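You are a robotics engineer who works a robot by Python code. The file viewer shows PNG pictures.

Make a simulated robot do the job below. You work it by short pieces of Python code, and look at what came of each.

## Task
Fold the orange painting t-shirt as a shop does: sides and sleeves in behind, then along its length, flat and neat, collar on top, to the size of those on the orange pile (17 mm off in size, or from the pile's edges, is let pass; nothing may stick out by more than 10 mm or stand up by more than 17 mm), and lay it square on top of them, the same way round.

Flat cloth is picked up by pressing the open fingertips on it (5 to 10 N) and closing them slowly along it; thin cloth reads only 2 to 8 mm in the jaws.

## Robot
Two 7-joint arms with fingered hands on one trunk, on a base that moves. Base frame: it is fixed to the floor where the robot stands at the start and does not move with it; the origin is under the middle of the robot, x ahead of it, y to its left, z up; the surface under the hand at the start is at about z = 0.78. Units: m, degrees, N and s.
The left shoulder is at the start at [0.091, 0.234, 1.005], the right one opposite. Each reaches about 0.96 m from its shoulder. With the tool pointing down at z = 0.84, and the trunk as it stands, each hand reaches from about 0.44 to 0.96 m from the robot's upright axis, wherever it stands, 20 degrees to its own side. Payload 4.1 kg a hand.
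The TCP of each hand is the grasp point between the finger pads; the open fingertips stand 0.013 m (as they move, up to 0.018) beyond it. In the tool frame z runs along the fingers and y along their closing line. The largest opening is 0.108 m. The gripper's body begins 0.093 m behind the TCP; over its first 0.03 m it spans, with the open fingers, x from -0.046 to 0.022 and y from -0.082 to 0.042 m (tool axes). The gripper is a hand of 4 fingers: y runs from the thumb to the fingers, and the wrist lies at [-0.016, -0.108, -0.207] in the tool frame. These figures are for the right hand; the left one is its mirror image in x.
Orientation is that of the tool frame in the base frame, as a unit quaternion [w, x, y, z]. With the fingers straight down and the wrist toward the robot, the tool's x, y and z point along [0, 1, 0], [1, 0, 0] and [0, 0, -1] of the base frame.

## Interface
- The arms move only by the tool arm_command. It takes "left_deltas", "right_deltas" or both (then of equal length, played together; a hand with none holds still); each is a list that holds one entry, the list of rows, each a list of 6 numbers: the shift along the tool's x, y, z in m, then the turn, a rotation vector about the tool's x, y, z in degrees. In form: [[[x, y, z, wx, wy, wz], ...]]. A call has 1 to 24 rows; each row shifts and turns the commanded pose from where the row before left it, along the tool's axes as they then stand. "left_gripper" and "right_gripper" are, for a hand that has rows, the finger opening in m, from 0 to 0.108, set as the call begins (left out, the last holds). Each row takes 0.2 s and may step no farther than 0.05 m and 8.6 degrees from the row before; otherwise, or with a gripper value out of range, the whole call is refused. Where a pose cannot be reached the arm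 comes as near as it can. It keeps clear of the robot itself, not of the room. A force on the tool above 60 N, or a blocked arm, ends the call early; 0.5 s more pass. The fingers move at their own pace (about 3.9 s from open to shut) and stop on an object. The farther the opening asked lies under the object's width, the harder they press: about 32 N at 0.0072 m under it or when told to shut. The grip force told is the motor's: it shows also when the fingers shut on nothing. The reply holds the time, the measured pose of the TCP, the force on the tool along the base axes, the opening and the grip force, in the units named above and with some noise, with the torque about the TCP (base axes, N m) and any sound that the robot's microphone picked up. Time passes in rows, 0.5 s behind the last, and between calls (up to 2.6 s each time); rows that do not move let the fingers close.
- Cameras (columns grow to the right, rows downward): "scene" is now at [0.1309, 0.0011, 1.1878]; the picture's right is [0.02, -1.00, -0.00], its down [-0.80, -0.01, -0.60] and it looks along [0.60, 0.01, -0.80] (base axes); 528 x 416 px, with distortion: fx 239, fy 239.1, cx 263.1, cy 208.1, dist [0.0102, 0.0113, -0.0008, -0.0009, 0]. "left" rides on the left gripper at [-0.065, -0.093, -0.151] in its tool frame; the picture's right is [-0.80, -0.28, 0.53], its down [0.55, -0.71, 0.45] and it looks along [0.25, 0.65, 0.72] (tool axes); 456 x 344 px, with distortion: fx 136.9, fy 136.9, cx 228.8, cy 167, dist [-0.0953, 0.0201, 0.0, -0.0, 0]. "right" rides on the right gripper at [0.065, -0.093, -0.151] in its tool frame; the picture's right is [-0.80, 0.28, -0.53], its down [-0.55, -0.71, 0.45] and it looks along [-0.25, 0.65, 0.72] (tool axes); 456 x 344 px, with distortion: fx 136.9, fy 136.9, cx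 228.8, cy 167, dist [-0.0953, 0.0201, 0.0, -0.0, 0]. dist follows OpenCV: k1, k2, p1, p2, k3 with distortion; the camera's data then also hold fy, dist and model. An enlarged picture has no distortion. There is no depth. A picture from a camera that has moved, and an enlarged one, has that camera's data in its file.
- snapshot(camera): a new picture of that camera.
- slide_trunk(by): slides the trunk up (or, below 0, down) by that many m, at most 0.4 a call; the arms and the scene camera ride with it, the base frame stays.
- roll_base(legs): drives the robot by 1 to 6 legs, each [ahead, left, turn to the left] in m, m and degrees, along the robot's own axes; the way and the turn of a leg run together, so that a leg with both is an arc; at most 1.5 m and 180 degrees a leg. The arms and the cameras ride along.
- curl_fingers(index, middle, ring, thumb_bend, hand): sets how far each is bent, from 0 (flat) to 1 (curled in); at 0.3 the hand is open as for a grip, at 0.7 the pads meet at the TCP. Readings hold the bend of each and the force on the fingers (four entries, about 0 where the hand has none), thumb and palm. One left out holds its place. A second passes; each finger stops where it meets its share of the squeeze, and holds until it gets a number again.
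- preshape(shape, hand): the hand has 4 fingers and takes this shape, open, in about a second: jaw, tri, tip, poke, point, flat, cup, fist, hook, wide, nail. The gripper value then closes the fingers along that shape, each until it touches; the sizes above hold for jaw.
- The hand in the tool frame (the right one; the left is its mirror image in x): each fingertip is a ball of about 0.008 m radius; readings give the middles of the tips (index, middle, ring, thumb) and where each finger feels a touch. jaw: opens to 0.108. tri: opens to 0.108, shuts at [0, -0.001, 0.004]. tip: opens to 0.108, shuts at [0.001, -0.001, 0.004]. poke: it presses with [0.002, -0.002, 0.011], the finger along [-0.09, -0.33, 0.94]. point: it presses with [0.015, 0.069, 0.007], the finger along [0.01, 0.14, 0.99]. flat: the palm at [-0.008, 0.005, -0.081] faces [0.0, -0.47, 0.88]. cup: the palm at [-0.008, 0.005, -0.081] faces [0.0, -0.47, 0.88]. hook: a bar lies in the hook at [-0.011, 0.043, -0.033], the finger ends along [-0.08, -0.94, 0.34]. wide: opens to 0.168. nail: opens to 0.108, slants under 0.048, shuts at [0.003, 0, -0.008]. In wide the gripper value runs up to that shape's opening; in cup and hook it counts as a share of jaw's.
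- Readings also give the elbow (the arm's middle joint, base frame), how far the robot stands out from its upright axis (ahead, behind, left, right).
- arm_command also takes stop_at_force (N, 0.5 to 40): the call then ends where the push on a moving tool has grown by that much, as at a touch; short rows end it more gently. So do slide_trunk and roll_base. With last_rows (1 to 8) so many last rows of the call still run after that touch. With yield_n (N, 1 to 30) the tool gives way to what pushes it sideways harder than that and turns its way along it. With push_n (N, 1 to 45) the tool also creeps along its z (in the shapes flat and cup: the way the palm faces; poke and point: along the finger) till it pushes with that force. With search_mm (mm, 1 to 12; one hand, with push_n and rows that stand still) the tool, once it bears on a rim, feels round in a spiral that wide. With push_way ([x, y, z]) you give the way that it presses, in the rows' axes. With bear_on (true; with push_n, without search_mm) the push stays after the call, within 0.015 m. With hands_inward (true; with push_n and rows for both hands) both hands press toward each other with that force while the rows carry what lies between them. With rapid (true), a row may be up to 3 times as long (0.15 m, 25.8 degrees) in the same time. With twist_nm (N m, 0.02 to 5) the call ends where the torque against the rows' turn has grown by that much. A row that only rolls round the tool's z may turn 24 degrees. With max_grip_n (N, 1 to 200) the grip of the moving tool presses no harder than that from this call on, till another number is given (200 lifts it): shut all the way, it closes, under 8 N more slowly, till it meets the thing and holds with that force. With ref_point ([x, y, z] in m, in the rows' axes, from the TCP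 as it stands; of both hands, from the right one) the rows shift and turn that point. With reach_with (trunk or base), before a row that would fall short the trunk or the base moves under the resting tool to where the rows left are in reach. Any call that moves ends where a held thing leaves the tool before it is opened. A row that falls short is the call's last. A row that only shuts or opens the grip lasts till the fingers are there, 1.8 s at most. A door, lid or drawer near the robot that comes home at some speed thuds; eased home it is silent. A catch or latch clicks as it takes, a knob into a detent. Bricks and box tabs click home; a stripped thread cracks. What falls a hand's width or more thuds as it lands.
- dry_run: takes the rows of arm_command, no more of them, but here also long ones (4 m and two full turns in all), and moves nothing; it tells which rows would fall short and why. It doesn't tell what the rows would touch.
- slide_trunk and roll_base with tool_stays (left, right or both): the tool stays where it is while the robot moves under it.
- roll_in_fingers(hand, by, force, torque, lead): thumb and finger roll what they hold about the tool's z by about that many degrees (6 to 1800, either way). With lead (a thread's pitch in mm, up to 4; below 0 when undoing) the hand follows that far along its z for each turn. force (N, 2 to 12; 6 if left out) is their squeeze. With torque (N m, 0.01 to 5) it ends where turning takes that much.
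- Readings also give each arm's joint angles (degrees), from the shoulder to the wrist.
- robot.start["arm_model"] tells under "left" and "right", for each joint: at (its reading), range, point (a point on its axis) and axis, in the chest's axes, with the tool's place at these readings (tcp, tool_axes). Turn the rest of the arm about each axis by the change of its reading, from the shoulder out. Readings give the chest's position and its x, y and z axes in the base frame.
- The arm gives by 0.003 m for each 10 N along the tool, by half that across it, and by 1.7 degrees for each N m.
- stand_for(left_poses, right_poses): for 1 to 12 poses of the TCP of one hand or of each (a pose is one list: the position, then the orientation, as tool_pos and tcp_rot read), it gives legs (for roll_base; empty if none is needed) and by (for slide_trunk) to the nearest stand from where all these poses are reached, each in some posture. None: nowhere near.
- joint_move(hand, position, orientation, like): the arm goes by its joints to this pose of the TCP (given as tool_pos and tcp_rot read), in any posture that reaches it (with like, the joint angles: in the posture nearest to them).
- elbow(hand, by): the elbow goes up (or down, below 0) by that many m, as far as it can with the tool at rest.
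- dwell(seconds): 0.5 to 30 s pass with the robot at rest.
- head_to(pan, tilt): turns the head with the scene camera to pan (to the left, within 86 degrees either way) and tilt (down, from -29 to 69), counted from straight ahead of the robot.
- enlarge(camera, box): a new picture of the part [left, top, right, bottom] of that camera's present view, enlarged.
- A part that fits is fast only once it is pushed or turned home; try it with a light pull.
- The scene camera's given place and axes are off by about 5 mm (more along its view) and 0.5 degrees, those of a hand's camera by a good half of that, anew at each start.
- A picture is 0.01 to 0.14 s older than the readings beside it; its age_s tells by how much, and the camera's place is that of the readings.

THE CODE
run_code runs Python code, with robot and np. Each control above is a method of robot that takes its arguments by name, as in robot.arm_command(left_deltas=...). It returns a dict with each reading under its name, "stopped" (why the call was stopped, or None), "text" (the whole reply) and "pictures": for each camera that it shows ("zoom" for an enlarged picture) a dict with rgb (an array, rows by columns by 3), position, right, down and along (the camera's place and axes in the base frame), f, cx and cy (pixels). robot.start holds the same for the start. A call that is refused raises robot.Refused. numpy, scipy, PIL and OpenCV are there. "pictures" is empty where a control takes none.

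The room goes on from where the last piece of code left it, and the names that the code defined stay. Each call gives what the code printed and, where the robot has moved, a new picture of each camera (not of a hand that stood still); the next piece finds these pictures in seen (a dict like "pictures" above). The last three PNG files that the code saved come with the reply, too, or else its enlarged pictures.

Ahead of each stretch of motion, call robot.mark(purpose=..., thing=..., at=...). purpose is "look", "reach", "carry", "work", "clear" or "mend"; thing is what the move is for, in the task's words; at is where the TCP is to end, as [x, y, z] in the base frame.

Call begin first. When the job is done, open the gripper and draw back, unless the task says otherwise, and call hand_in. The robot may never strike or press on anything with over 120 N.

Request:
begin()

```text
The code runs in /workdir/runs/start0.
time: 0.0
left_tool_pos: [0.5969, 0.3135, 1.0939]
left_tcp_rot: [-0.001, 0.707, 0.707, -0.001]
left_wrist_force: [0.0, 0.0, 0.0]
left_wrist_torque: [0.0, 0.0, 0.0]
left_width: 0.1076
left_grasp_force: 0.0
left_shape: jaw
left_bend: [0.3, 0.3, 0.3, 0.3]
left_finger forces: [0.1, 0.1, 0.0, 0.1, 0.0, 0.0]
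left_fingertips: [[-0.0084, 0.0607, 0.0039], [0.0099, 0.0623, 0.0049], [0.0276, 0.0619, 0.0005], [0.0069, -0.0616, 0.0021]]
left_joint angles: [76.0, 69.4, -24.3, 113.8, 79.8, -109.1, 53.6]
left_elbow: [0.336, 0.525, 1.062]
right_tool_pos: [0.6231, -0.3002, 1.0479]
right_tcp_rot: [-0.001, 0.708, 0.706, 0.0]
right_wrist_force: [0.0, 0.0, 0.0]
right_wrist_torque: [0.0, 0.0, 0.0]
right_width: 0.1079
right_grasp_force: 0.1
right_shape: jaw
right_bend: [0.3, 0.3, 0.3, 0.3]
right_finger forces: [0.0, 0.1, 0.1, 0.0, 0.0, 0.0]
right_fingertips: [[0.0095, 0.0612, 0.004], [-0.0101, 0.0616, 0.0028], [-0.027, 0.0622, 0.0001], [-0.0075, -0.0616, 0.0021]]
right_joint angles: [80.2, 72.6, -36.0, 92.0, -102.4, 96.0, -145.6]
right_elbow: [0.325, -0.529, 1.083]
trunk travel left (down, up): [-0.496, 0.444]
robot x, y, heading: [0.0003, -0.0004, 0.1]
stands out: [0.7, 0.29, 0.61, 0.61]
chest position: [0.004, -0.0001, 0.9889]
chest axes: [[1.0, 0.0, -0.004], [0.0, 1.0, 0.0001], [0.004, -0.0001, 1.0]]
head pan, tilt: [0.9, 53.2]
at 0 s; pictures: scene, right, left
```

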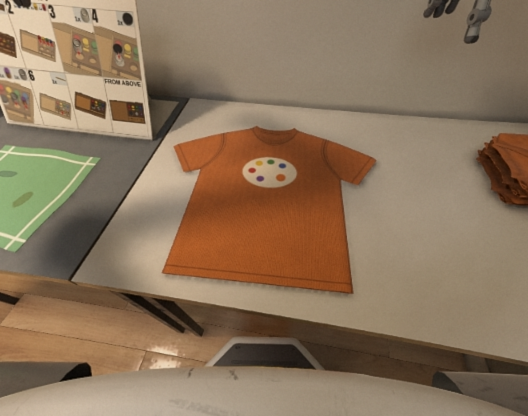

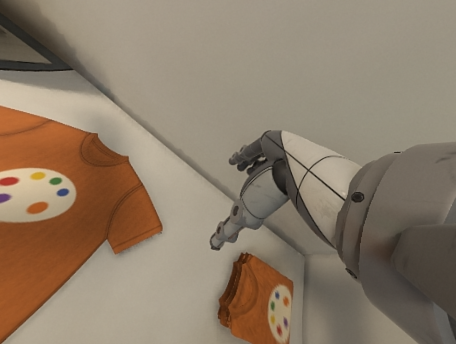

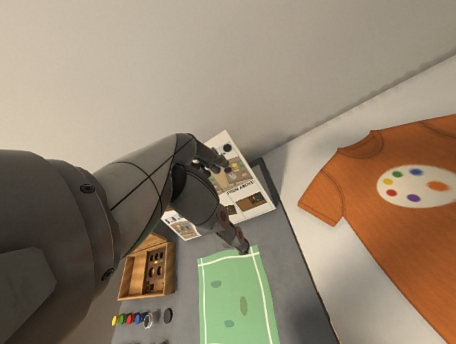

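```python
print(robot.start.keys())
for k,v in robot.start['pictures'].items():
    print(k,{a:b for a,b in v.items() if a!='rgb'})
print(robot.start['arm_model'])
r1=robot.enlarge(camera='scene',box=[140,100,400,310])
r2=robot.enlarge(camera='scene',box=[428,110,528,230])
r3=robot.enlarge(camera='right',box=[200,230,330,344])
print(r1['text'])
print({a:b for a,b in r1['pictures']['zoom'].items() if a!='rgb'}, r1['pictures']['zoom']['rgb'].shape)
```

```text
dict_keys(['stopped', 'text', 'time', 'left_tool_pos', 'left_tcp_rot', 'left_wrist_force', 'left_wrist_torque', 'left_width', 'left_grasp_force', 'left_shape', 'left_bend', 'left_finger forces', 'left_fingertips', 'left_joint angles', 'left_elbow', 'right_tool_pos', 'right_tcp_rot', 'right_wrist_force', 'right_wrist_torque', 'right_width', 'right_grasp_force', 'right_shape', 'right_bend', 'right_finger forces', 'right_fingertips', 'right_joint angles', 'right_elbow', 'trunk travel left (down, up)', 'robot x, y, heading', 'stands out', 'chest position', 'chest axes', 'head pan, tilt', 'pictures', 'arm_model'])
scene {'position': array([1.3090e-01, 1.1000e-03, 1.1878e+00]), 'right': array([ 1.660e-02, -9.999e-01, -1.000e-04]), 'down': array([-0.803 , -0.0132, -0.5959]), 'along': array([ 0.5958,  0.01  , -0.8031]), 'f': 239.0, 'cx': 263.1, 'cy': 208.1, 'fy': 239.1, 'dist': array([ 0.0102,  0.0113, -0.0008, -0.0009,  0.    ]), 'model': 'radial', 'age_s': 0.047}
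right {'position': array([ 0.5298, -0.2342,  1.1991]), 'right': array([ 0.2814, -0.7997,  0.5304]), 'down': array([-0.7086, -0.546 , -0.4471]), 'along': array([ 0.647 , -0.2501, -0.7203]), 'f': 136.9, 'cx': 228.8, 'cy': 167.0, 'fy': 136.9, 'dist': array([-0.0953,  0.0201,  0.    , -0.    ,  0.    ]), 'model': 'radial', 'age_s': 0.019}
left {'position': array([0.5045, 0.2483, 1.2449]), 'right': array([-0.284 , -0.7976, -0.5321]), 'down': array([-0.7068,  0.5492, -0.4459]), 'along': array([ 0.6479,  0.2495, -0.7198]), 'f': 136.9, 'cx': 228.8, 'cy': 167.0, 'fy': 136.9, 'dist': array([-0.0953,  0.0201,  0.    , -0.    ,  0.    ]), 'model': 'radial', 'age_s': 0.048}
{'left': {'at': [76.04, 69.4, -24.26, 113.79, 79.82, -109.13, 53.57], 'range': [[-66.0, 170.0], [-23.0, 147.0], [-147.0, 147.0], [2.0, 144.0], [-164.0, 164.0], [-115.0, 115.0], [-172.0, 172.0]], 'point': [[0.066, 0.1657, 0.0006], [0.087, 0.2344, 0.0164], [0.1553, 0.3262, 0.0273], [0.3314, 0.5251, 0.0747], [0.3814, 0.4618, 0.1497], [0.4786, 0.3298, 0.3164], [0.512, 0.3298, 0.2727]], 'axis': [[0.0012, -0.9554, -0.2955], [0.2375, -0.2867, 0.9281], [-0.5943, -0.7987, -0.0947], [0.603, -0.3645, -0.7096], [-0.2473, 0.7603, -0.6007], [-0.6399, -0.5937, -0.4879], [-0.6063, -0.0001, 0.7952]], 'slides': [False, False, False, False, False, False, False], 'tcp': [0.588, 0.3136, 0.11], 'tool_axes': [[0.0002, 1.0, 0.0002], [1.0, -0.0002, 0.0056], [0.0056, 0.0002, -1.0]]}, 'right': {'at': [80.24, 72.61, -35.96, 92.0, -102.44, 96.02, -145.65], 'range': [[-66.0, 170.0], [-23.0, 147.0], [-147.0, 147.0], [2.0, 144.0], [-164.0, 164.0], [-115.0, 115.0], [-172.0, 172.0]], 'point': [[0.066, -0.1656, 0.0006], [0.0874, -0.2338, 0.0179], [0.1515, -0.3275, 0.0356], [0.3206, -0.5292, 0.0953], [0.4014, -0.4953, 0.1623], [0.5051, -0.3161, 0.2707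], [0.5385, -0.3162, 0.2269]], 'axis': [[-0.0012, -0.9553, 0.2956], [-0.1658, -0.2913, -0.9422], [0.5588, -0.815, 0.1537], [-0.5604, -0.2344, 0.7944], [0.5915, 0.5581, 0.5819], [-0.4454, 0.8278, -0.3411], [0.6063, -0.0014, -0.7952]], 'slides': [False, False, False, False, False, False, False], 'tcp': [0.6146, -0.3001, 0.0643], 'tool_axes': [[0.004, 1.0, 0.0013], [1.0, -0.004, 0.0057], [0.0057, 0.0012, -1.0]]}}
2.00 times; it has an f, cx and cy of its own
{'position': array([1.3090e-01, 1.1000e-03, 1.1878e+00]), 'right': array([ 1.660e-02, -9.999e-01, -1.000e-04]), 'down': array([-0.803 , -0.0132, -0.5959]), 'along': array([ 0.5958,  0.01  , -0.8031]), 'f': 477.5, 'cx': 250.0, 'cy': 215.0, 'age_s': 0.047} (419, 528, 3)
at 0 s; pictures: 002_zoom.png, 003_zoom.png, 004_zoom.png
```

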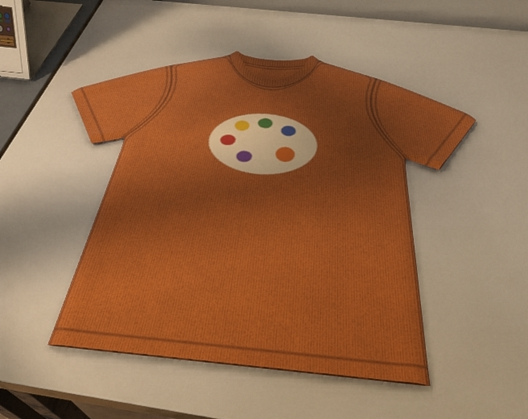

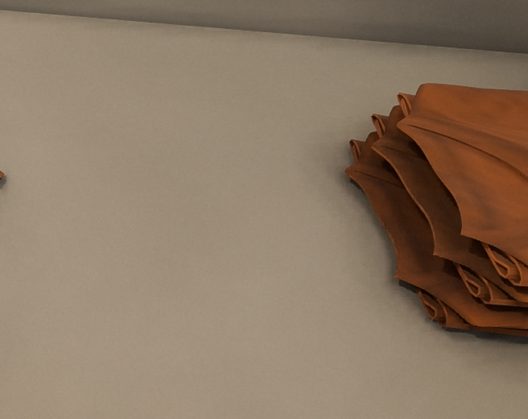

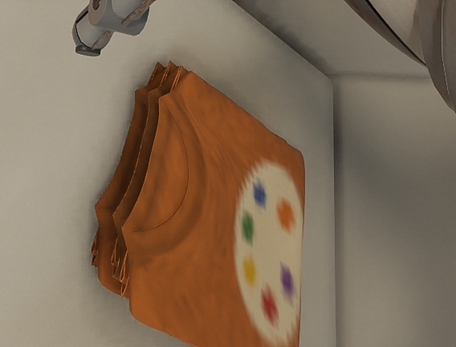

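```python
import cv2
from PIL import Image
from scipy.spatial.transform import Rotation as Rot
np.set_printoptions(precision=4,suppress=True)
def ray(p,u,v):
    if 'dist' in p and p.get('dist') is not None:
        K=np.array([[p['f'],0,p['cx']],[0,p.get('fy',p['f']),p['cy']],[0,0,1]])
        xy=cv2.undistortPointsIter(np.array([[[u,v]]],float),K,np.array(p['dist'],float),None,None,(3,100,1e-9))[0,0]
    else:
        xy=np.array([(u-p['cx'])/p['f'],(v-p['cy'])/p['f']])
    d=xy[0]*np.array(p['right'])+xy[1]*np.array(p['down'])+np.array(p['along'])
    return d/np.linalg.norm(d)
def hit(p,u,v,z=0.78):
    d=ray(p,u,v);o=np.array(p['position']);return o+d*(z-o[2])/d[2]
def proj(p,P):
    P=np.atleast_2d(P)-np.array(p['position'])
    c=np.stack([P@p['right'],P@p['down'],P@p['along']],1)
    x=c[:,0]/c[:,2];y=c[:,1]/c[:,2]
    if 'dist' in p:
        k1,k2,p1,p2,k3=p['dist'];r2=x*x+y*y;s=1+k1*r2+k2*r2**2+k3*r2**3
        x,y=x*s+2*p1*x*y+p2*(r2+2*x*x),y*s+p1*(r2+2*y*y)+2*p2*x*y
    return np.stack([x*p['f']+p['cx'],y*p.get('fy',p['f'])+p['cy']],1)
def tri(obs):
    A=np.zeros((3,3));b=np.zeros(3)
    for p,u,v in obs:
        d=ray(p,u,v);M=np.eye(3)-np.outer(d,d);A+=M;b+=M@np.array(p['position'])
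    X=np.linalg.solve(A,b)
    return X,[float(np.linalg.norm(np.cross(X-p['position'],ray(p,u,v)))) for p,u,v in obs]
def ortho(p,x0,x1,y0,y1,z=0.78,s=1000,name=None,grid=0.05):
    # picture: up=+x, left=+y
    xs=np.arange(x1,x0,-1/s);ys=np.arange(y1,y0,-1/s)
    Y,X=np.meshgrid(ys,xs)
    uv=proj(p,np.stack([X.ravel(),Y.ravel(),np.full(X.size,z)],1)).astype(np.float32)
    im=cv2.remap(np.ascontiguousarray(p['rgb']),uv[:,0].reshape(X.shape),uv[:,1].reshape(X.shape),cv2.INTER_CUBIC)
    if grid:
        ov=im.copy()
        for gx in np.arange(np.ceil(x0/grid)*grid,x1,grid):
            r=int(round((x1-gx)*s));cv2.line(ov,(0,r),(im.shape[1],r),(0,255,255),1);cv2.putText(im,'%.2f'%gx,(2,r-2),0,0.4,(255,255,255),1)
        for gy in np.arange(np.ceil(y0/grid)*grid,y1,grid):
            c=int(round((y1-gy)*s));cv2.line(ov,(c,0),(c,im.shape[0]),(0,255,255),1);cv2.putText(im,'%.2f'%gy,(c+2,12),0,0.4,(255,255,255),1)
        im=cv2.addWeighted(im,0.8,ov,0.2,0)
    if name: Image.fromarray(im).save(name)
    return im
S0=robot.start['pictures']
Z1=r1['pictures']['zoom'];Z3=r3['pictures']['zoom']
ZL=robot.enlarge(camera='left',box=[280,100,456,300])['pictures']['zoom']
ZR=robot.enlarge(camera='right',box=[0,90,180,280])['pictures']['zoom']
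robot.mark(purpose='look',thing='orange pile',at=[0.6231,-0.3002,1.0479])
r=robot.head_to(pan=-42,tilt=42)
print(r['text'])
```

```text
time: 1.5
left_tool_pos: [0.5971, 0.3134, 1.094]
left_tcp_rot: [-0.001, 0.707, 0.707, -0.001]
left_wrist_force: [-0.7, -0.2, 0.2]
left_wrist_torque: [0.09, -0.04, 0.07]
left_width: 0.1076
left_grasp_force: 0.0
left_shape: jaw
left_bend: [0.3, 0.3, 0.3, 0.3]
left_finger forces: [0.1, 0.0, 0.0, 0.0, 0.0, 0.0]
left_fingertips: [[-0.0084, 0.0607, 0.0039], [0.0099, 0.0623, 0.0049], [0.0276, 0.0619, 0.0005], [0.0069, -0.0616, 0.0021]]
left_joint angles: [76.1, 69.3, -24.3, 113.7, 79.8, -109.2, 53.5]
left_elbow: [0.336, 0.525, 1.062]
right_tool_pos: [0.6232, -0.3003, 1.048]
right_tcp_rot: [-0.002, 0.708, 0.706, -0.001]
right_wrist_force: [0.0, -0.1, 0.5]
right_wrist_torque: [0.03, 0.05, -0.03]
right_width: 0.1079
right_grasp_force: 0.1
right_shape: jaw
right_bend: [0.3, 0.3, 0.3, 0.3]
right_finger forces: [0.0, 0.0, 0.1, 0.0, 0.0, 0.1]
right_fingertips: [[0.0095, 0.0612, 0.004], [-0.0101, 0.0616, 0.0028], [-0.027, 0.0622, 0.0001], [-0.0075, -0.0616, 0.0021]]
right_joint angles: [80.3, 72.6, -36.0, 91.9, -102.4, 96.1, -145.7]
right_elbow: [0.325, -0.529, 1.083]
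trunk travel left (down, up): [-0.496, 0.444]
robot x, y, heading: [0.0003, -0.0004, 0.1]
stands out: [0.7, 0.29, 0.61, 0.61]
chest position: [0.004, -0.0001, 0.9889]
chest axes: [[1.0, 0.0, -0.004], [0.0, 1.0, 0.0001], [0.004, -0.0001, 1.0]]
head pan, tilt: [-42.1, 42.1]
at 2 s; pictures: scene, 005_zoom.png, 006_zoom.png
```

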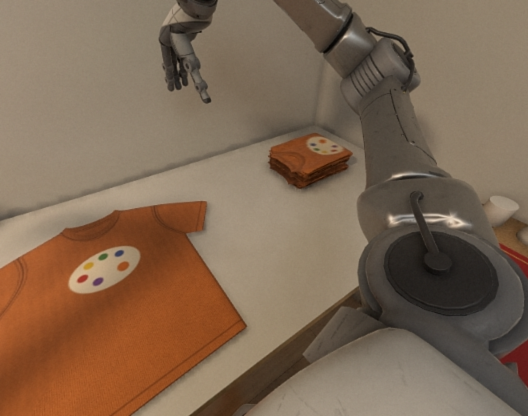

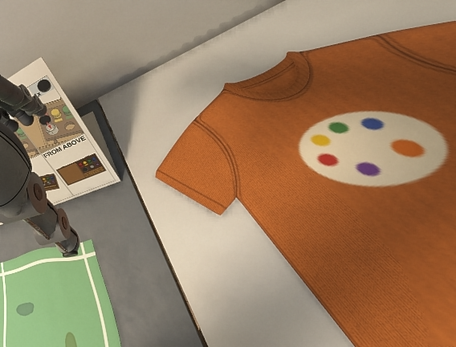

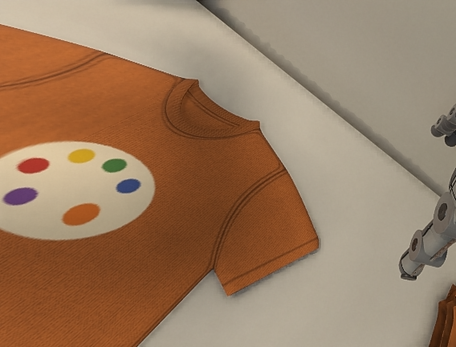

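```python
S1=dict(seen)
ZP=robot.enlarge(camera='scene',box=[260,120,360,200])['pictures']['zoom']
ZP2=robot.enlarge(camera='right',box=[205,240,315,344])['pictures']['zoom']
for nm,a,b,c in [('red',(227.5,140),(327.5,160),(33,165.5)),('yel',(242,125.5),(320.5,140),(81,156)),('green',(265,123.5),(338,127.5),(114,165.5)),('blue',(288,131),(372,123.5),(128,186)),('orange',(285,154.5),(408,148.5),(81,214)),('purple',(244,156.5),(368,169),(20,196))]:
    print(nm,tri([(Z1,*a),(ZL,*b),(ZR,*c)]),tri([(ZL,*b),(ZR,*c)]))
ortho(S0['scene'],0.2,0.85,-0.45,0.4,name='o1.png',s=1100)
Image.fromarray(ZP['rgb']).resize((1056,int(2*ZP['rgb'].shape[0])),Image.LANCZOS).save('zp.png')
Image.fromarray(ZP2['rgb']).resize((2*ZP2['rgb'].shape[1],int(2*ZP2['rgb'].shape[0])),Image.LANCZOS).save('zp2.png')
```

```text
red (array([0.543 , 0.036 , 0.7818]), [0.0011620650466135172, 0.0022188101986073067, 0.0017412817674227587]) (array([0.5429, 0.0368, 0.7812]), [0.001864390686716931, 0.0018643906867169622])
yel (array([0.5683, 0.0194, 0.782 ]), [0.0011724818017205786, 0.001949661857384485, 0.0015580369907233942]) (array([0.5682, 0.0201, 0.7815]), [0.001621454170197628, 0.001621454170197445])
green (array([ 0.5732, -0.009 ,  0.7812]), [0.0010598470950640582, 0.0017350116628011708, 0.001439260631014805]) (array([ 0.5732, -0.0084,  0.7808]), [0.0014669253924870559, 0.0014669253924873892])
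blue (array([ 0.5602, -0.0373,  0.7814]), [0.0007749180702143801, 0.00158768175145246, 0.001275978221375085]) (array([ 0.5601, -0.0369,  0.7809]), [0.0013590474839049846, 0.0013590474839047602])
orange (array([ 0.5202, -0.0324,  0.7818]), [0.0009335658463414147, 0.002134602473438688, 0.0017547834412055356]) (array([ 0.52  , -0.0319,  0.7812]), [0.0018638168002676763, 0.0018638168002677194])
purple (array([0.5162, 0.0155, 0.7821]), [0.0010293170416336417, 0.0018921410678208641, 0.001678166095395924]) (array([0.5161, 0.0162, 0.7818]), [0.0016838574855608888, 0.001683857485560748])
at 2 s; pictures: o1.png, zp.png, zp2.png
```

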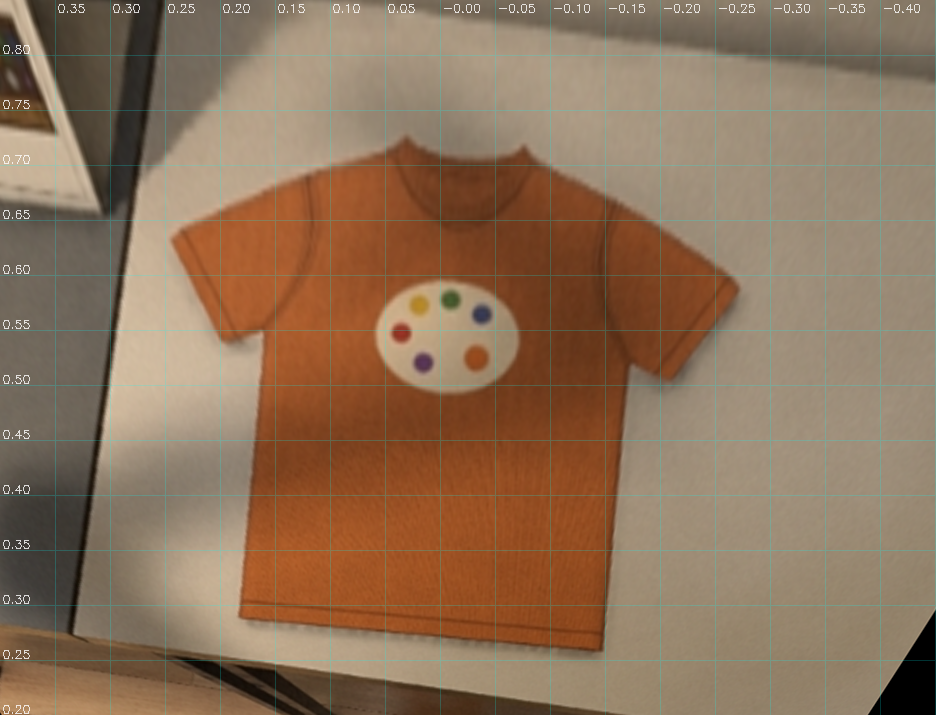

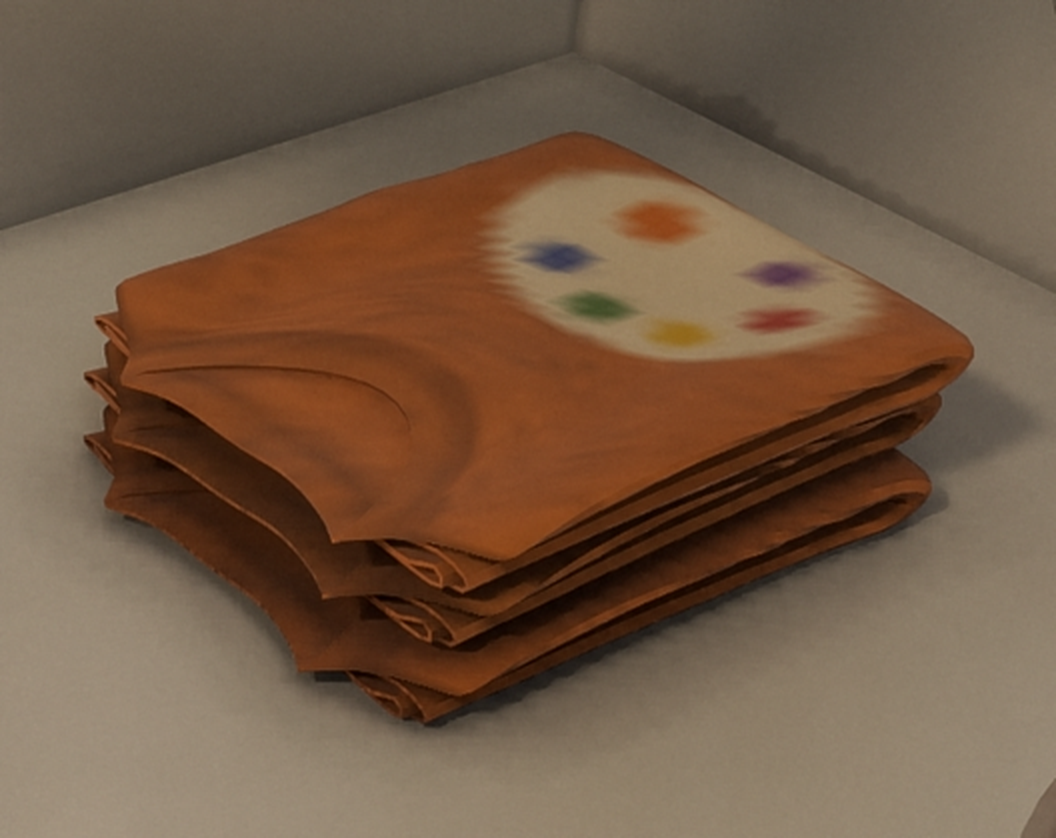

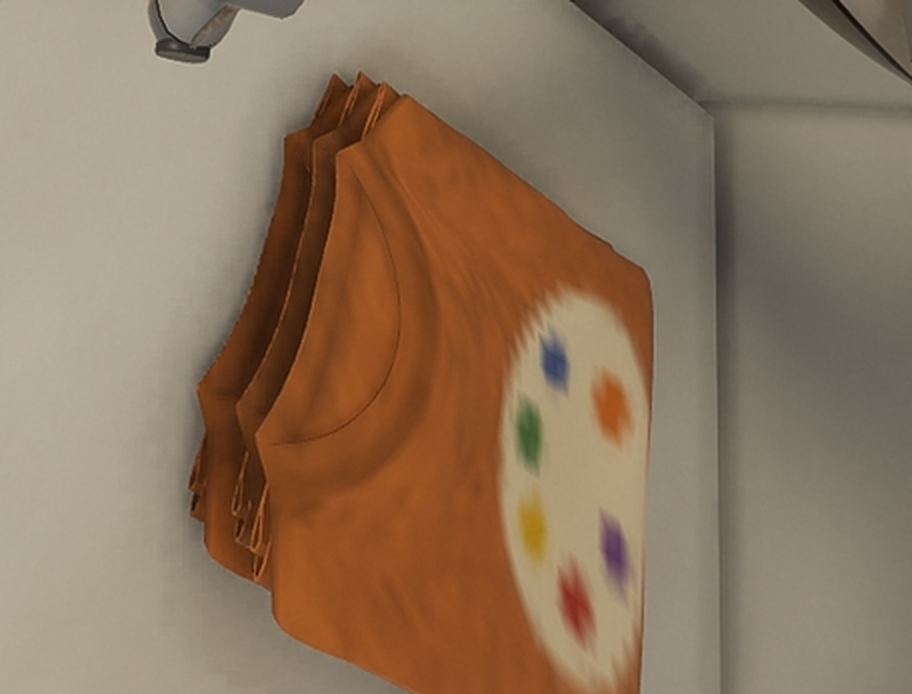

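```python
for nm,a,b in [('red',(778,320),(577,601)),('yel',(678,333),(534,526)),('green',(595,305),(528,436)),('blue',(561,257),(554,360)),('orange',(658,221),(611,407)),('purple',(783,274),(615,552)),
 ('collar near',(332,541),(257,433)),('collar far',(123,385),(337,152)),('sh near',(512,559),(277,625)),('sh far',(118,288),(405,95)),('fold far',(572,133),(647,272)),('bot collar near',(301,669),(197,388)),('bot collar far',(106,503),(286,137)),('corner',(575,52),(713,115))]:
    print(nm,tri([(ZP,a[0]/2,a[1]/2),(ZP2,b[0]/2,b[1]/2)]))
print(hit(ZP,972/2,350/2,0.83),hit(ZP,972/2,350/2,0.84))
for nm,a in [('hemL',(49,345)),('hemR',(430,385)),('pitL',(123,139)),('pitR',(406,160)),('slvL lo',(94,143)),('slvL hi',(71,92)),('slvR lo',(441,169)),('slvR hi',(477,119)),('colL',(237,52)),('colR',(313,56)),('shL',(172,65)),('shR',(376,79))]:
    print(nm,hit(Z1,*a,0.783))
ortho(S1['scene'],0.2,0.9,-1.1,-0.1,name='o1.png',s=1000)
ortho(ZP,0.45,0.8,-0.95,-0.55,z=0.835,name='o2.png',s=2500)
ortho(ZP2,0.45,0.8,-0.95,-0.55,z=0.835,name='o3.png',s=2500)
```

```text
red (array([ 0.4687, -0.6701,  0.8358]), [0.0008704764555459999, 0.0008704764555456709])
yel (array([ 0.4857, -0.6449,  0.8338]), [0.0008984669038889647, 0.0008984669038891189])
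green (array([ 0.5124, -0.6391,  0.8341]), [0.0011285737958555808, 0.0011285737958553787])
blue (array([ 0.5414, -0.6588,  0.8313]), [0.0016527008165638003, 0.0016527008165640384])
orange (array([ 0.5329, -0.696 ,  0.8343]), [0.0014576370509339345, 0.0014576370509338096])
purple (array([ 0.486 , -0.6971,  0.8342]), [0.001115208318573357, 0.0011152083185733738])
collar near (array([ 0.4853, -0.4958,  0.8275]), [0.0005795367842853196, 0.000579536784285454])
collar far (array([ 0.5835, -0.5114,  0.8258]), [0.0010814657813015963, 0.0010814657813016154])
sh near (array([ 0.4418, -0.5165,  0.834 ]), [0.0009832028492995912, 0.000983202849299624])
sh far (array([ 0.6183, -0.5424,  0.8322]), [0.0009336352166946653, 0.0009336352166946881])
fold far (array([ 0.5927, -0.7277,  0.8332]), [0.0012560615570294399, 0.0012560615570293857])
bot collar near (array([ 0.4874, -0.4898,  0.7866]), [0.0010702254790875558, 0.001070225479087503])
bot collar far (array([ 0.5856, -0.5075,  0.7859]), [0.0013192998341576456, 0.001319299834157578])
corner (array([ 0.7192, -0.8987,  0.7709]), [0.0028483156014490257, 0.0028483156014491692])
[ 0.4256 -0.7094  0.83  ] [ 0.4174 -0.692   0.84  ]
hemL [0.2861 0.1803 0.783 ]
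hemR [ 0.257  -0.1471  0.783 ]
pitL [0.542 0.16  0.783]
pitR [ 0.5132 -0.1726  0.783 ]
slvL lo [0.5347 0.1933 0.783 ]
slvL hi [0.6272 0.243  0.783 ]
slvR lo [ 0.4999 -0.2099  0.783 ]
slvR hi [ 0.5842 -0.273   0.783 ]
colL [0.7178 0.0293 0.783 ]
colR [ 0.7102 -0.0776  0.783 ]
shL [0.6865 0.1178 0.783 ]
shR [ 0.6606 -0.1587  0.783 ]
at 2 s; pictures: o1.png, o2.png, o3.png
```

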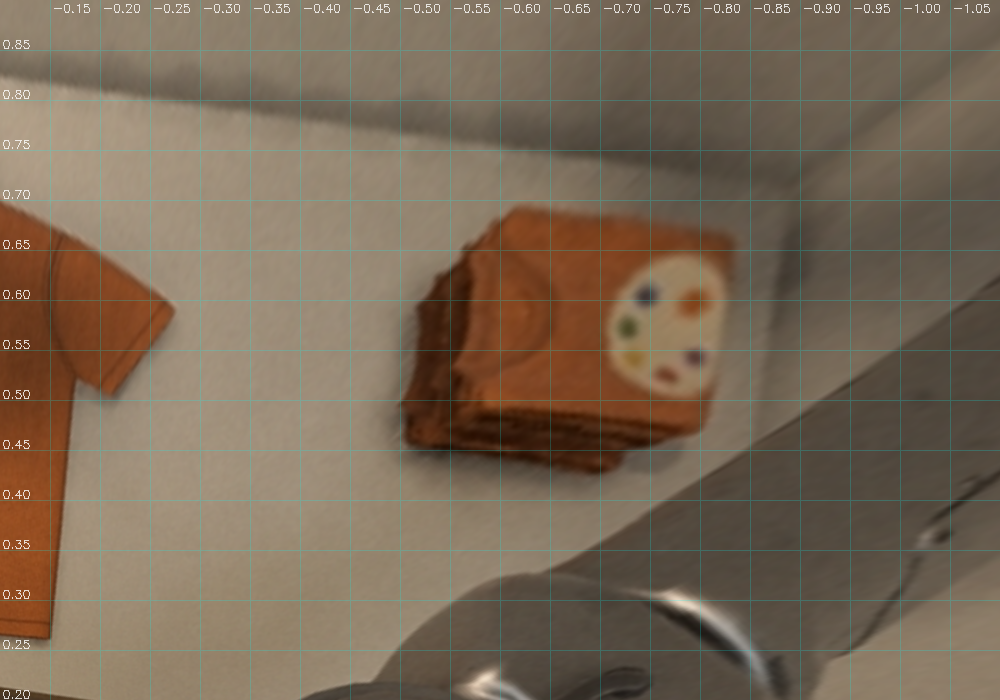

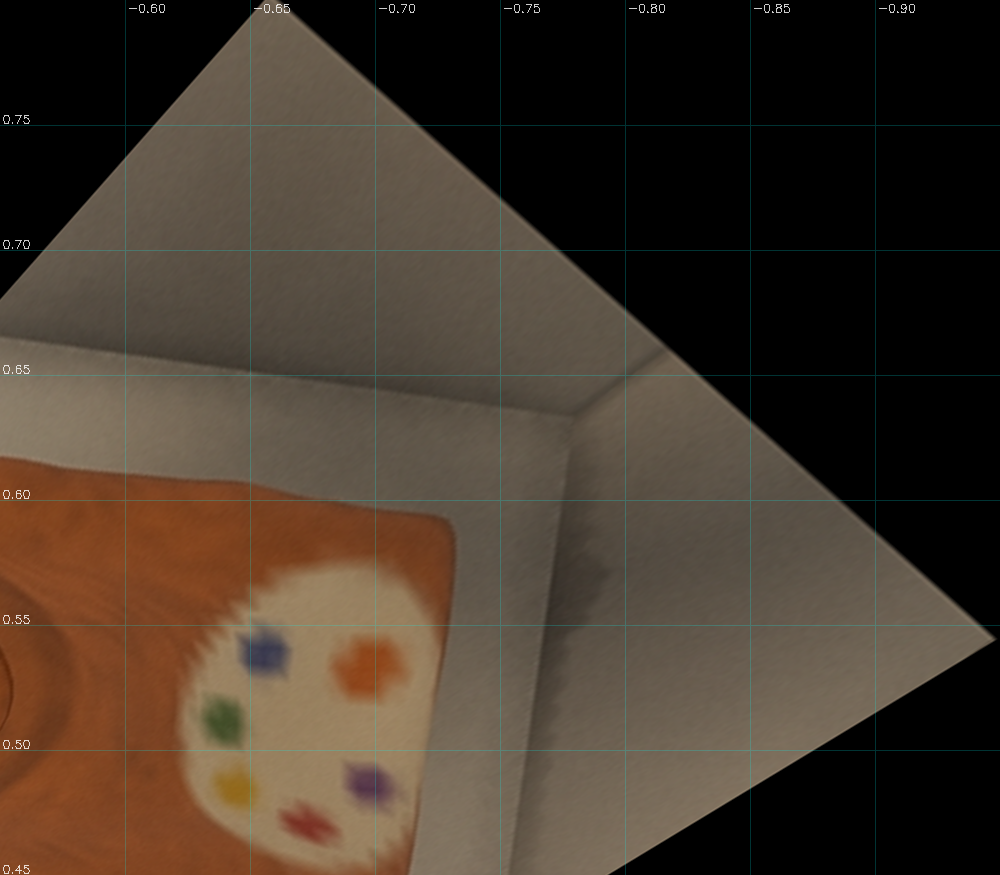

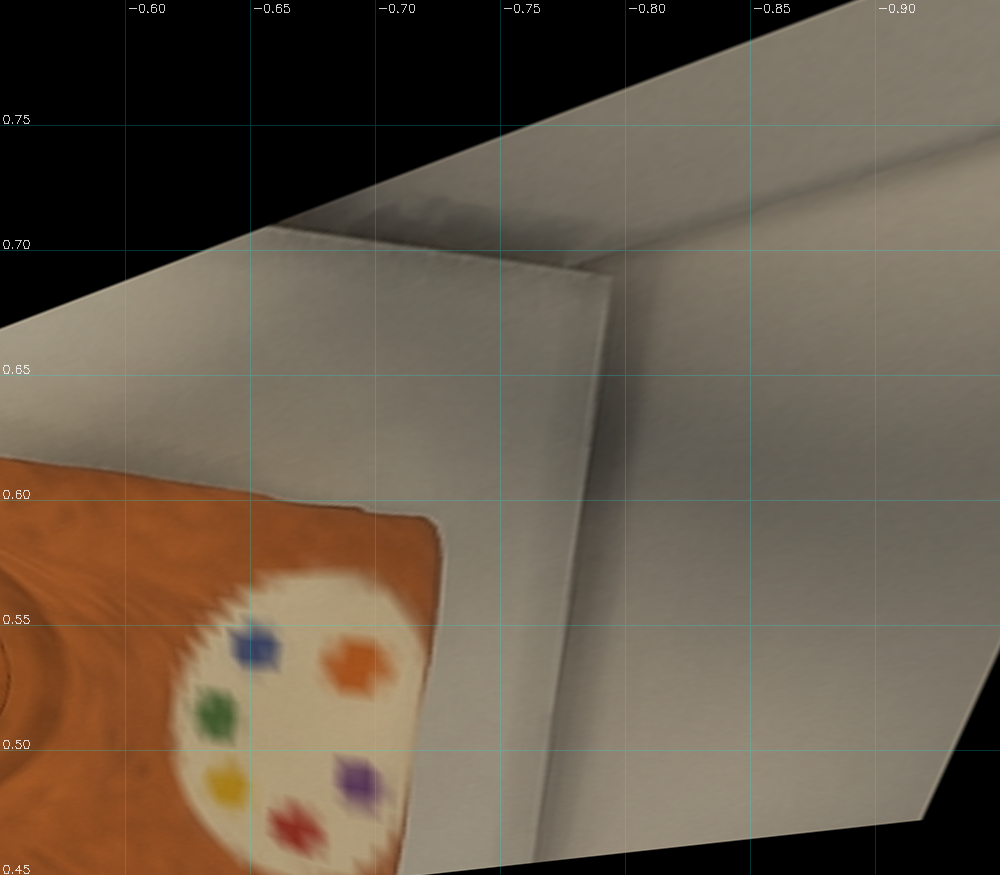

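```python
ortho(ZP,0.38,0.68,-0.78,-0.44,z=0.833,name='o2.png',s=2800)
ortho(ZP2,0.38,0.68,-0.78,-0.44,z=0.833,name='o3.png',s=2800)
ortho(Z1,0.22,0.76,-0.31,0.29,z=0.782,name='o1.png',s=1700)
print(robot.start['text'][:200])
print([m for m in dir(robot) if not m.startswith('_')])
```

```text
time: 0.0
left_tool_pos: [0.5969, 0.3135, 1.0939]
left_tcp_rot: [-0.001, 0.707, 0.707, -0.001]
left_wrist_force: [0.0, 0.0, 0.0]
left_wrist_torque: [0.0, 0.0, 0.0]
left_width: 0.1076
left_grasp_force:
['Refused', 'start']
at 2 s; pictures: o2.png, o3.png, o1.png
```

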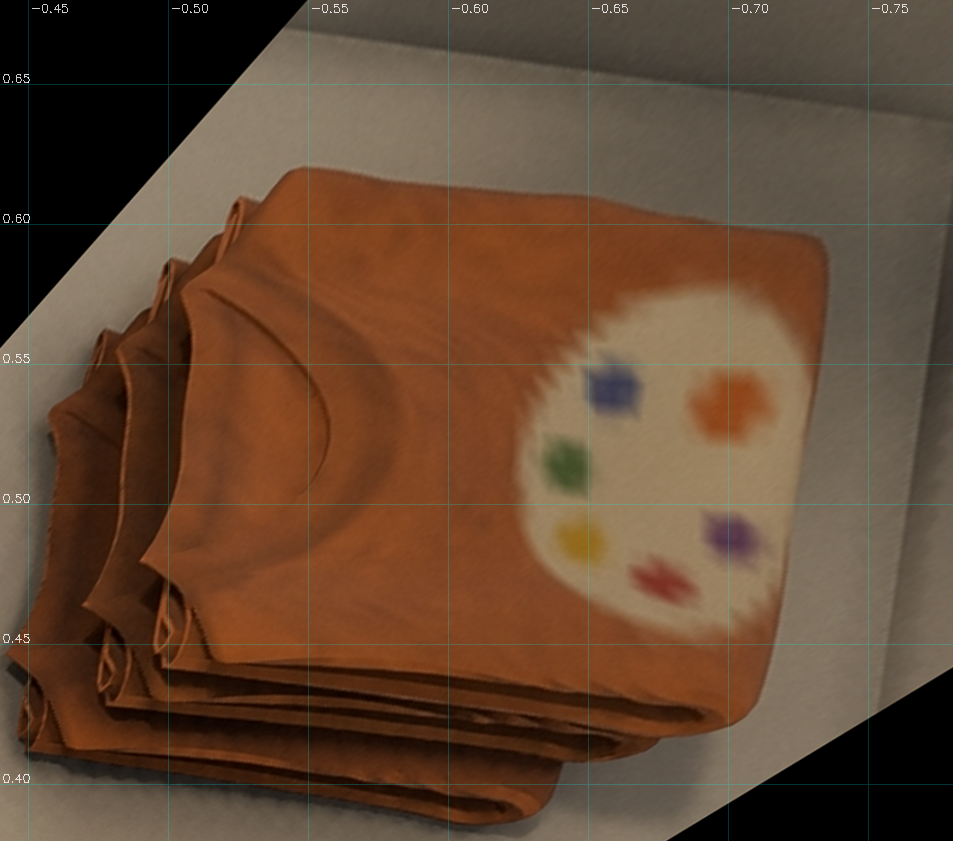

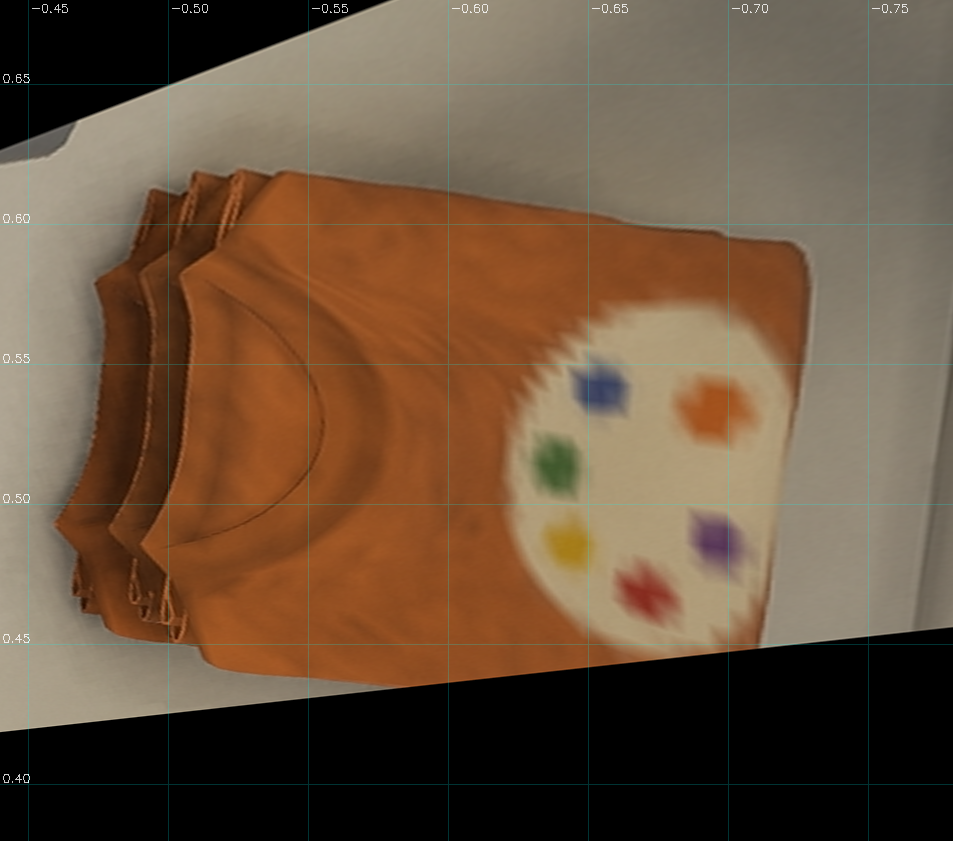

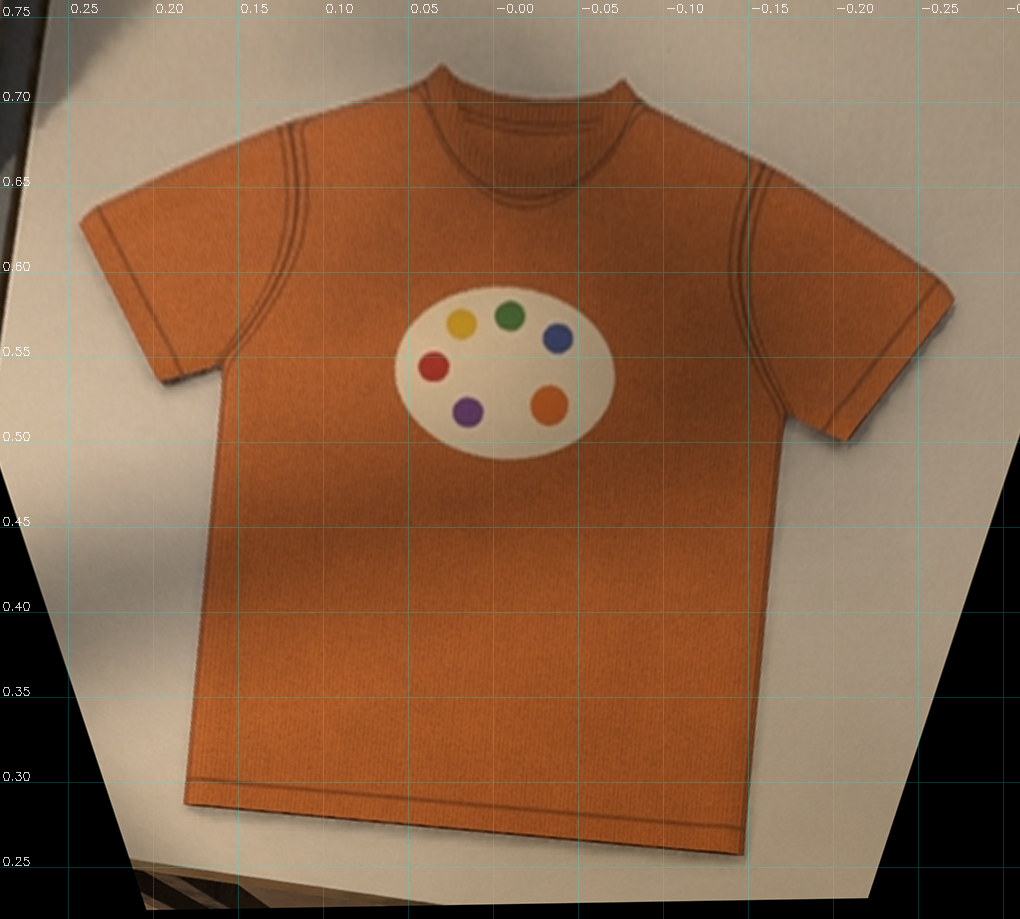

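```python
a=robot.enlarge(camera='scene',box=[170,185,250,255])['pictures']['zoom']
b=robot.enlarge(camera='scene',box=[190,295,270,365])['pictures']['zoom']
c=robot.enlarge(camera='right',box=[70,120,146,180])['pictures']['zoom']
for uv in [(500,222),(497,246),(527,280),(480,200),(527,225),(358,287),(135,414),(362,150)]:
    print(uv,hit(S1['scene'],*uv,0.78),hit(S1['scene'],*uv,0.72))
for uv in [(72,280),(527,362),(190,98),(527,124)]:
    print(uv,hit(S0['scene'],*uv,0.78))
```

```text
(500, 222) [ 0.0398 -0.7681  0.78  ] [ 0.0286 -0.8687  0.72  ]
(497, 246) [ 0.0249 -0.6734  0.78  ] [ 0.0116 -0.7605  0.72  ]
(527, 280) [-0.0334 -0.6139  0.78  ] [-0.0549 -0.6926  0.72  ]
(480, 200) [ 0.0959 -0.8301  0.78  ] [ 0.0926 -0.9394  0.72  ]
(527, 225) [-0.0036 -0.8016  0.78  ] [-0.0209 -0.907   0.72  ]
(358, 287) [ 0.1736 -0.3558  0.78  ] [ 0.1813 -0.398   0.72  ]
(135, 414) [0.2745 0.0305 0.78  ] [0.2965 0.0431 0.72  ]
(362, 150) [ 0.4574 -0.8437  0.78  ] [ 0.5054 -0.955   0.72  ]
(72, 280) [0.2741 0.3315 0.78  ]
(527, 362) [ 0.1708 -0.3682  0.78  ]
(190, 98) [0.8679 0.2472 0.78  ]
(527, 124) [ 0.7336 -0.7182  0.78  ]
at 2 s; pictures: 011_zoom.png, 012_zoom.png, 013_zoom.png
```

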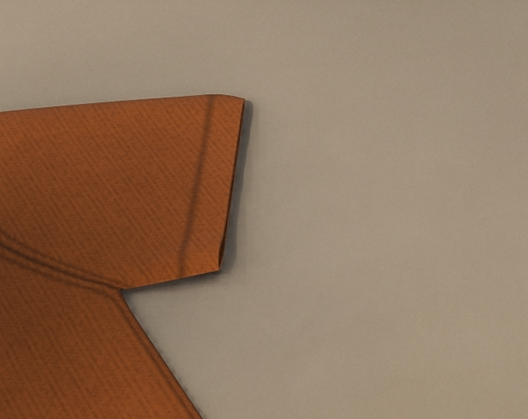

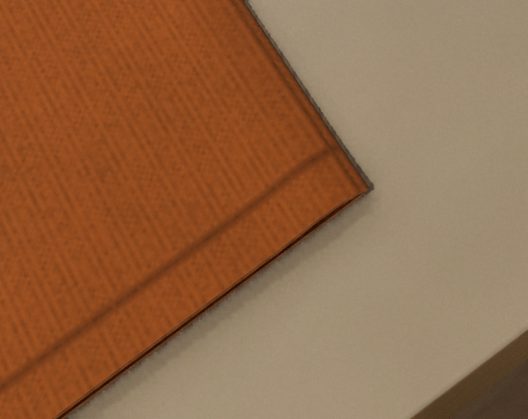

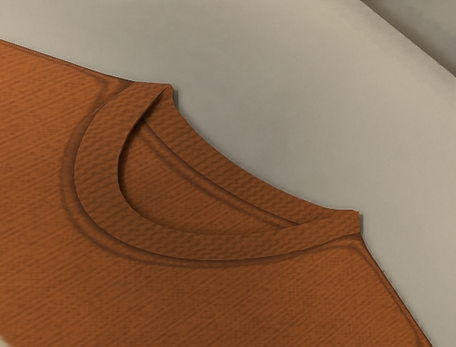

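```python
from scipy.optimize import least_squares
AM=robot.start['arm_model']
def rotm(ax,ang):
    x,y,z=ax;c=np.cos(ang);s=np.sin(ang);C=1-c
    return np.array([[c+x*x*C,x*y*C-z*s,x*z*C+y*s],[y*x*C+z*s,c+y*y*C,y*z*C-x*s],[z*x*C-y*s,z*y*C+x*s,c+z*z*C]])
MD={h:dict(at=np.array(AM[h]['at']),rng=np.array(AM[h]['range']),pt=np.array(AM[h]['point']),ax=np.array([np.array(a)/np.linalg.norm(a) for a in AM[h]['axis']]),tcp=np.array(AM[h]['tcp']),R=np.array(AM[h]['tool_axes']).T) for h in('left','right')}
def fk(h,q):
    m=MD[h];R=np.eye(3);t=np.zeros(3);pts=[];axs=[]
    for i in range(7):
        pts.append(R@m['pt'][i]+t);axs.append(R@m['ax'][i])
        Ri=rotm(m['ax'][i],np.radians(q[i]-m['at'][i]));ti=m['pt'][i]-Ri@m['pt'][i]
        t=R@ti+t;R=R@Ri
    return R@m['tcp']+t,R@m['R'],np.array(pts),np.array(axs)
def Rz(a): return Rot.from_euler('z',a,degrees=True).as_matrix()
R0=np.array([[0,1,0],[1,0,0],[0,0,-1]],float).T
def ori(yaw,lean=0,roll=0):
    # yaw: direction of tool y; lean>0: hand's top leans toward tool +y (finger side); roll>0: top leans to tool +x (left)
    return Rz(yaw)@Rot.from_euler('y',lean,degrees=True).as_matrix()@Rot.from_euler('x',-roll,degrees=True).as_matrix()@R0
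def quat(R):
    q=Rot.from_matrix(R).as_quat();return [q[3],q[0],q[1],q[2]]
def q2R(q): return Rot.from_quat([q[1],q[2],q[3],q[0]]).as_matrix()
def ik(h,p,R,q0,iters=80,mid=0.02):
    m=MD[h];q=np.array(q0,float);lo=m['rng'][:,0]+2;hi=m['rng'][:,1]-2;c=(lo+hi)/2
    for k in range(iters):
        t,Rt,pts,axs=fk(h,q)
        e=np.r_[p-t,0.3*Rot.from_matrix(R@Rt.T).as_rotvec()]
        J=np.r_[np.cross(axs,t-pts).T,0.3*axs.T]
        Ji=J.T@np.linalg.inv(J@J.T+1e-4*np.eye(6))
        g=-mid*((q-c)/(hi-lo)*2)**3*(k<iters-15)
        dq=np.degrees(Ji@e+(np.eye(7)-Ji@J)@g*5);n=np.abs(dq).max()
        if n>15:dq*=15/n
        q=np.clip(q+dq,lo,hi)
    return q,np.linalg.norm(e)
def tochest(st,p,R):
    x,y,hd,zc=st;Rb=Rz(hd);return Rb.T@(np.array(p)-[x,y,zc])-[0.004,0,0]-[0.004,0,-0.003],Rb.T@R
def fromchest(st,P):
    x,y,hd,zc=st;return (Rz(hd)@(np.array(P)+[0.004,0,0]).T).T+[x,y,zc]
QL=MD['left']['at'];QR=MD['right']['at']
for h in('left','right'):
    t,R,pts,axs=fk(h,MD[h]['at']);print(t,(pts[5]-t)@R,(pts[6]-t)@R,axs[6]@R)
def follow(h,st,poses,q0=None,verbose=True):
    q=MD[h]['at'] if q0 is None else q0;out=[]
    for i,(p,R) in enumerate(poses):
        s=st[i] if isinstance(st,list) else st
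        pc,Rc=tochest(s,p,R);q,e=ik(h,pc,Rc,q);t,Rt,pts,_=fk(h,q);W=fromchest(s,pts)
        out.append((q,e,W))
        if verbose:print(h[0],np.round(p,2),'err %.3f'%e,np.round(q),'elb',W[3].round(2),'wr',W[5].round(2))
    return out
st=(0,0,0,0.989)
for h,sg in(('left',1),('right',-1)):
  for sgn in(1,-1):
    follow(h,st,[([0.6,0.1*sg,0.80],ori(sgn*y)) for y in range(0,181,30)])
```

```text
[0.588  0.3136 0.11  ] [ 0.0162 -0.1082 -0.207 ] [ 0.0162 -0.0751 -0.1631] [-0.0001 -0.6019 -0.7986]
[ 0.6146 -0.3001  0.0643] [-0.0162 -0.1083 -0.207 ] [-0.0162 -0.0751 -0.1631] [-0.      0.6018  0.7987]
l [0.6 0.1 0.8] err 0.000 [ 77.  54. -75. 129.  49. -86.  94.] elb [0.41 0.45 1.  ] wr [0.49 0.12 1.01]
l [0.6 0.1 0.8] err 0.000 [ 92.  48. -89. 126.  61. -96. 128.] elb [0.44 0.39 1.07] wr [0.49 0.06 1.01]
l [0.6 0.1 0.8] err 0.000 [ 106.   40. -101.  117.   84.  -95.  155.] elb [0.44 0.32 1.14] wr [0.53 0.01 1.01]
l [0.6 0.1 0.8] err 0.002 [ 117.   31. -114.  103.  110.  -88.  170.] elb [0.43 0.24 1.2 ] wr [ 0.58 -0.01  1.01]
l [0.6 0.1 0.8] err 0.001 [ 128.   15. -136.   86.  147.  -80.  170.] elb [0.4  0.13 1.22] wr [ 0.64 -0.    1.01]
l [0.6 0.1 0.8] err 0.076 [ 125.   11. -145.   71.  162.  -89.  170.] elb [0.41 0.11 1.19] wr [0.69 0.02 1.02]
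l [0.6 0.1 0.8] err 0.207 [ 120.   13. -145.   59.  162.  -99.  170.] elb [0.43 0.14 1.17] wr [0.73 0.06 1.03]
l [0.6 0.1 0.8] err 0.000 [ 77.  54. -75. 129.  49. -86.  94.] elb [0.41 0.45 1.  ] wr [0.49 0.12 1.01]
l [0.6 0.1 0.8] err 0.000 [ 72.  60. -70. 128.  55. -66.  60.] elb [0.38 0.49 0.99] wr [0.51 0.17 1.01]
l [0.6 0.1 0.8] err 0.000 [ 69.  60. -63. 121.  78. -56.  17.] elb [0.37 0.49 0.99] wr [0.56 0.2  1.01]
l [0.6 0.1 0.8] err 0.000 [ 67.  54. -53. 109. 102. -67. -26.] elb [0.39 0.47 0.96] wr [0.61 0.21 1.01]
l [0.6 0.1 0.8] err 0.000 [ 71.  47. -52.  95. 116. -85. -58.] elb [0.42 0.43 0.97] wr [0.66 0.19 1.01]
l [0.6 0.1 0.8] err 0.000 [ 79.  41. -60.  84. 124. -99. -86.] elb [0.45 0.38 1.  ] wr [0.7  0.14 1.01]
l [0.6 0.1 0.8] err 0.000 [  87.   36.  -70.   79.  126. -110. -113.] elb [0.46 0.33 1.03] wr [0.7  0.08 1.01]
r [ 0.6 -0.1  0.8] err 0.000 [  96.   55.  -88.  110. -115.   69.  -97.] elb [ 0.41 -0.42  1.11] wr [ 0.49 -0.12  1.01]
r [ 0.6 -0.1  0.8] err 0.000 [  91.   62.  -85.  107. -105.   50. -136.] elb [ 0.39 -0.47  1.09] wr [ 0.51 -0.17  1.01]
r [ 0.6 -0.1  0.8] err 0.100 [  68.   57.  -57.   97.  -89.   60. -170.] elb [ 0.38 -0.48  0.97] wr [ 0.56 -0.2   1.01]
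r [ 0.6 -0.1  0.8] err 0.303 [  58.   39.  -33.   81.  -88.   87. -170.] elb [ 0.41 -0.41  0.88] wr [ 0.63 -0.2   1.02]
r [ 0.6 -0.1  0.8] err 0.475 [  65.   28.  -31.   60.  -88.  105. -170.] elb [ 0.45 -0.33  0.89] wr [ 0.7  -0.16  1.01]
r [ 0.6 -0.1  0.8] err 0.746 [  83.   13.  -49.   12.  -86.  113. -170.] elb [ 0.47 -0.19  0.97] wr [ 0.79 -0.09  0.97]
r [ 0.6 -0.1  0.8] err 0.868 [  90.   -2.  -64.    4.  -78.  113. -170.] elb [ 0.44 -0.08  0.98] wr [0.74 0.07 0.97]
r [ 0.6 -0.1  0.8] err 0.000 [  96.   55.  -88.  110. -115.   69.  -97.] elb [ 0.41 -0.42  1.11] wr [ 0.49 -0.12  1.01]
r [ 0.6 -0.1  0.8] err 0.000 [ 107.   46. -100.  104. -107.   80.  -67.] elb [ 0.43 -0.35  1.16] wr [ 0.49 -0.06  1.01]
r [ 0.6 -0.1  0.8] err 0.000 [ 111.   37. -107.   93.  -92.   88.  -47.] elb [ 0.44 -0.29  1.17] wr [ 0.53 -0.01  1.01]
r [ 0.6 -0.1  0.8] err 0.000 [ 110.   32. -110.   80.  -77.   97.  -30.] elb [ 0.45 -0.26  1.16] wr [0.58 0.01 1.01]
r [ 0.6 -0.1  0.8] err 0.000 [ 106.   30. -110.   68.  -65.  104.  -11.] elb [ 0.46 -0.25  1.13] wr [0.64 0.   1.01]
r [ 0.6 -0.1  0.8] err 0.000 [ 100.   31. -106.   60.  -54.  108.   11.] elb [ 0.47 -0.27  1.09] wr [ 0.68 -0.03  1.01]
r [ 0.6 -0.1  0.8] err 0.000 [ 94.  35. -99.  59. -46. 104.  38.] elb [ 0.46 -0.31  1.06] wr [ 0.7  -0.08  1.01]
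at 2 s; pictures: none, as the robot has not moved
```

```python
a=robot.enlarge(camera='scene',box=[400,170,528,416])['pictures']['zoom']
ortho(S1['scene'],-0.3,0.5,-1.1,-0.1,name='o1.png',s=900)
im=cv2.resize(S0['scene']['rgb'][260:416],None,fx=2,fy=2,interpolation=cv2.INTER_CUBIC);Image.fromarray(im).save('a.png')
Image.fromarray(a['rgb']).resize((a['rgb'].shape[1]*2,a['rgb'].shape[0]*2)).save('b.png')
```

```text
at 2 s; pictures: o1.png, a.png, b.png
```

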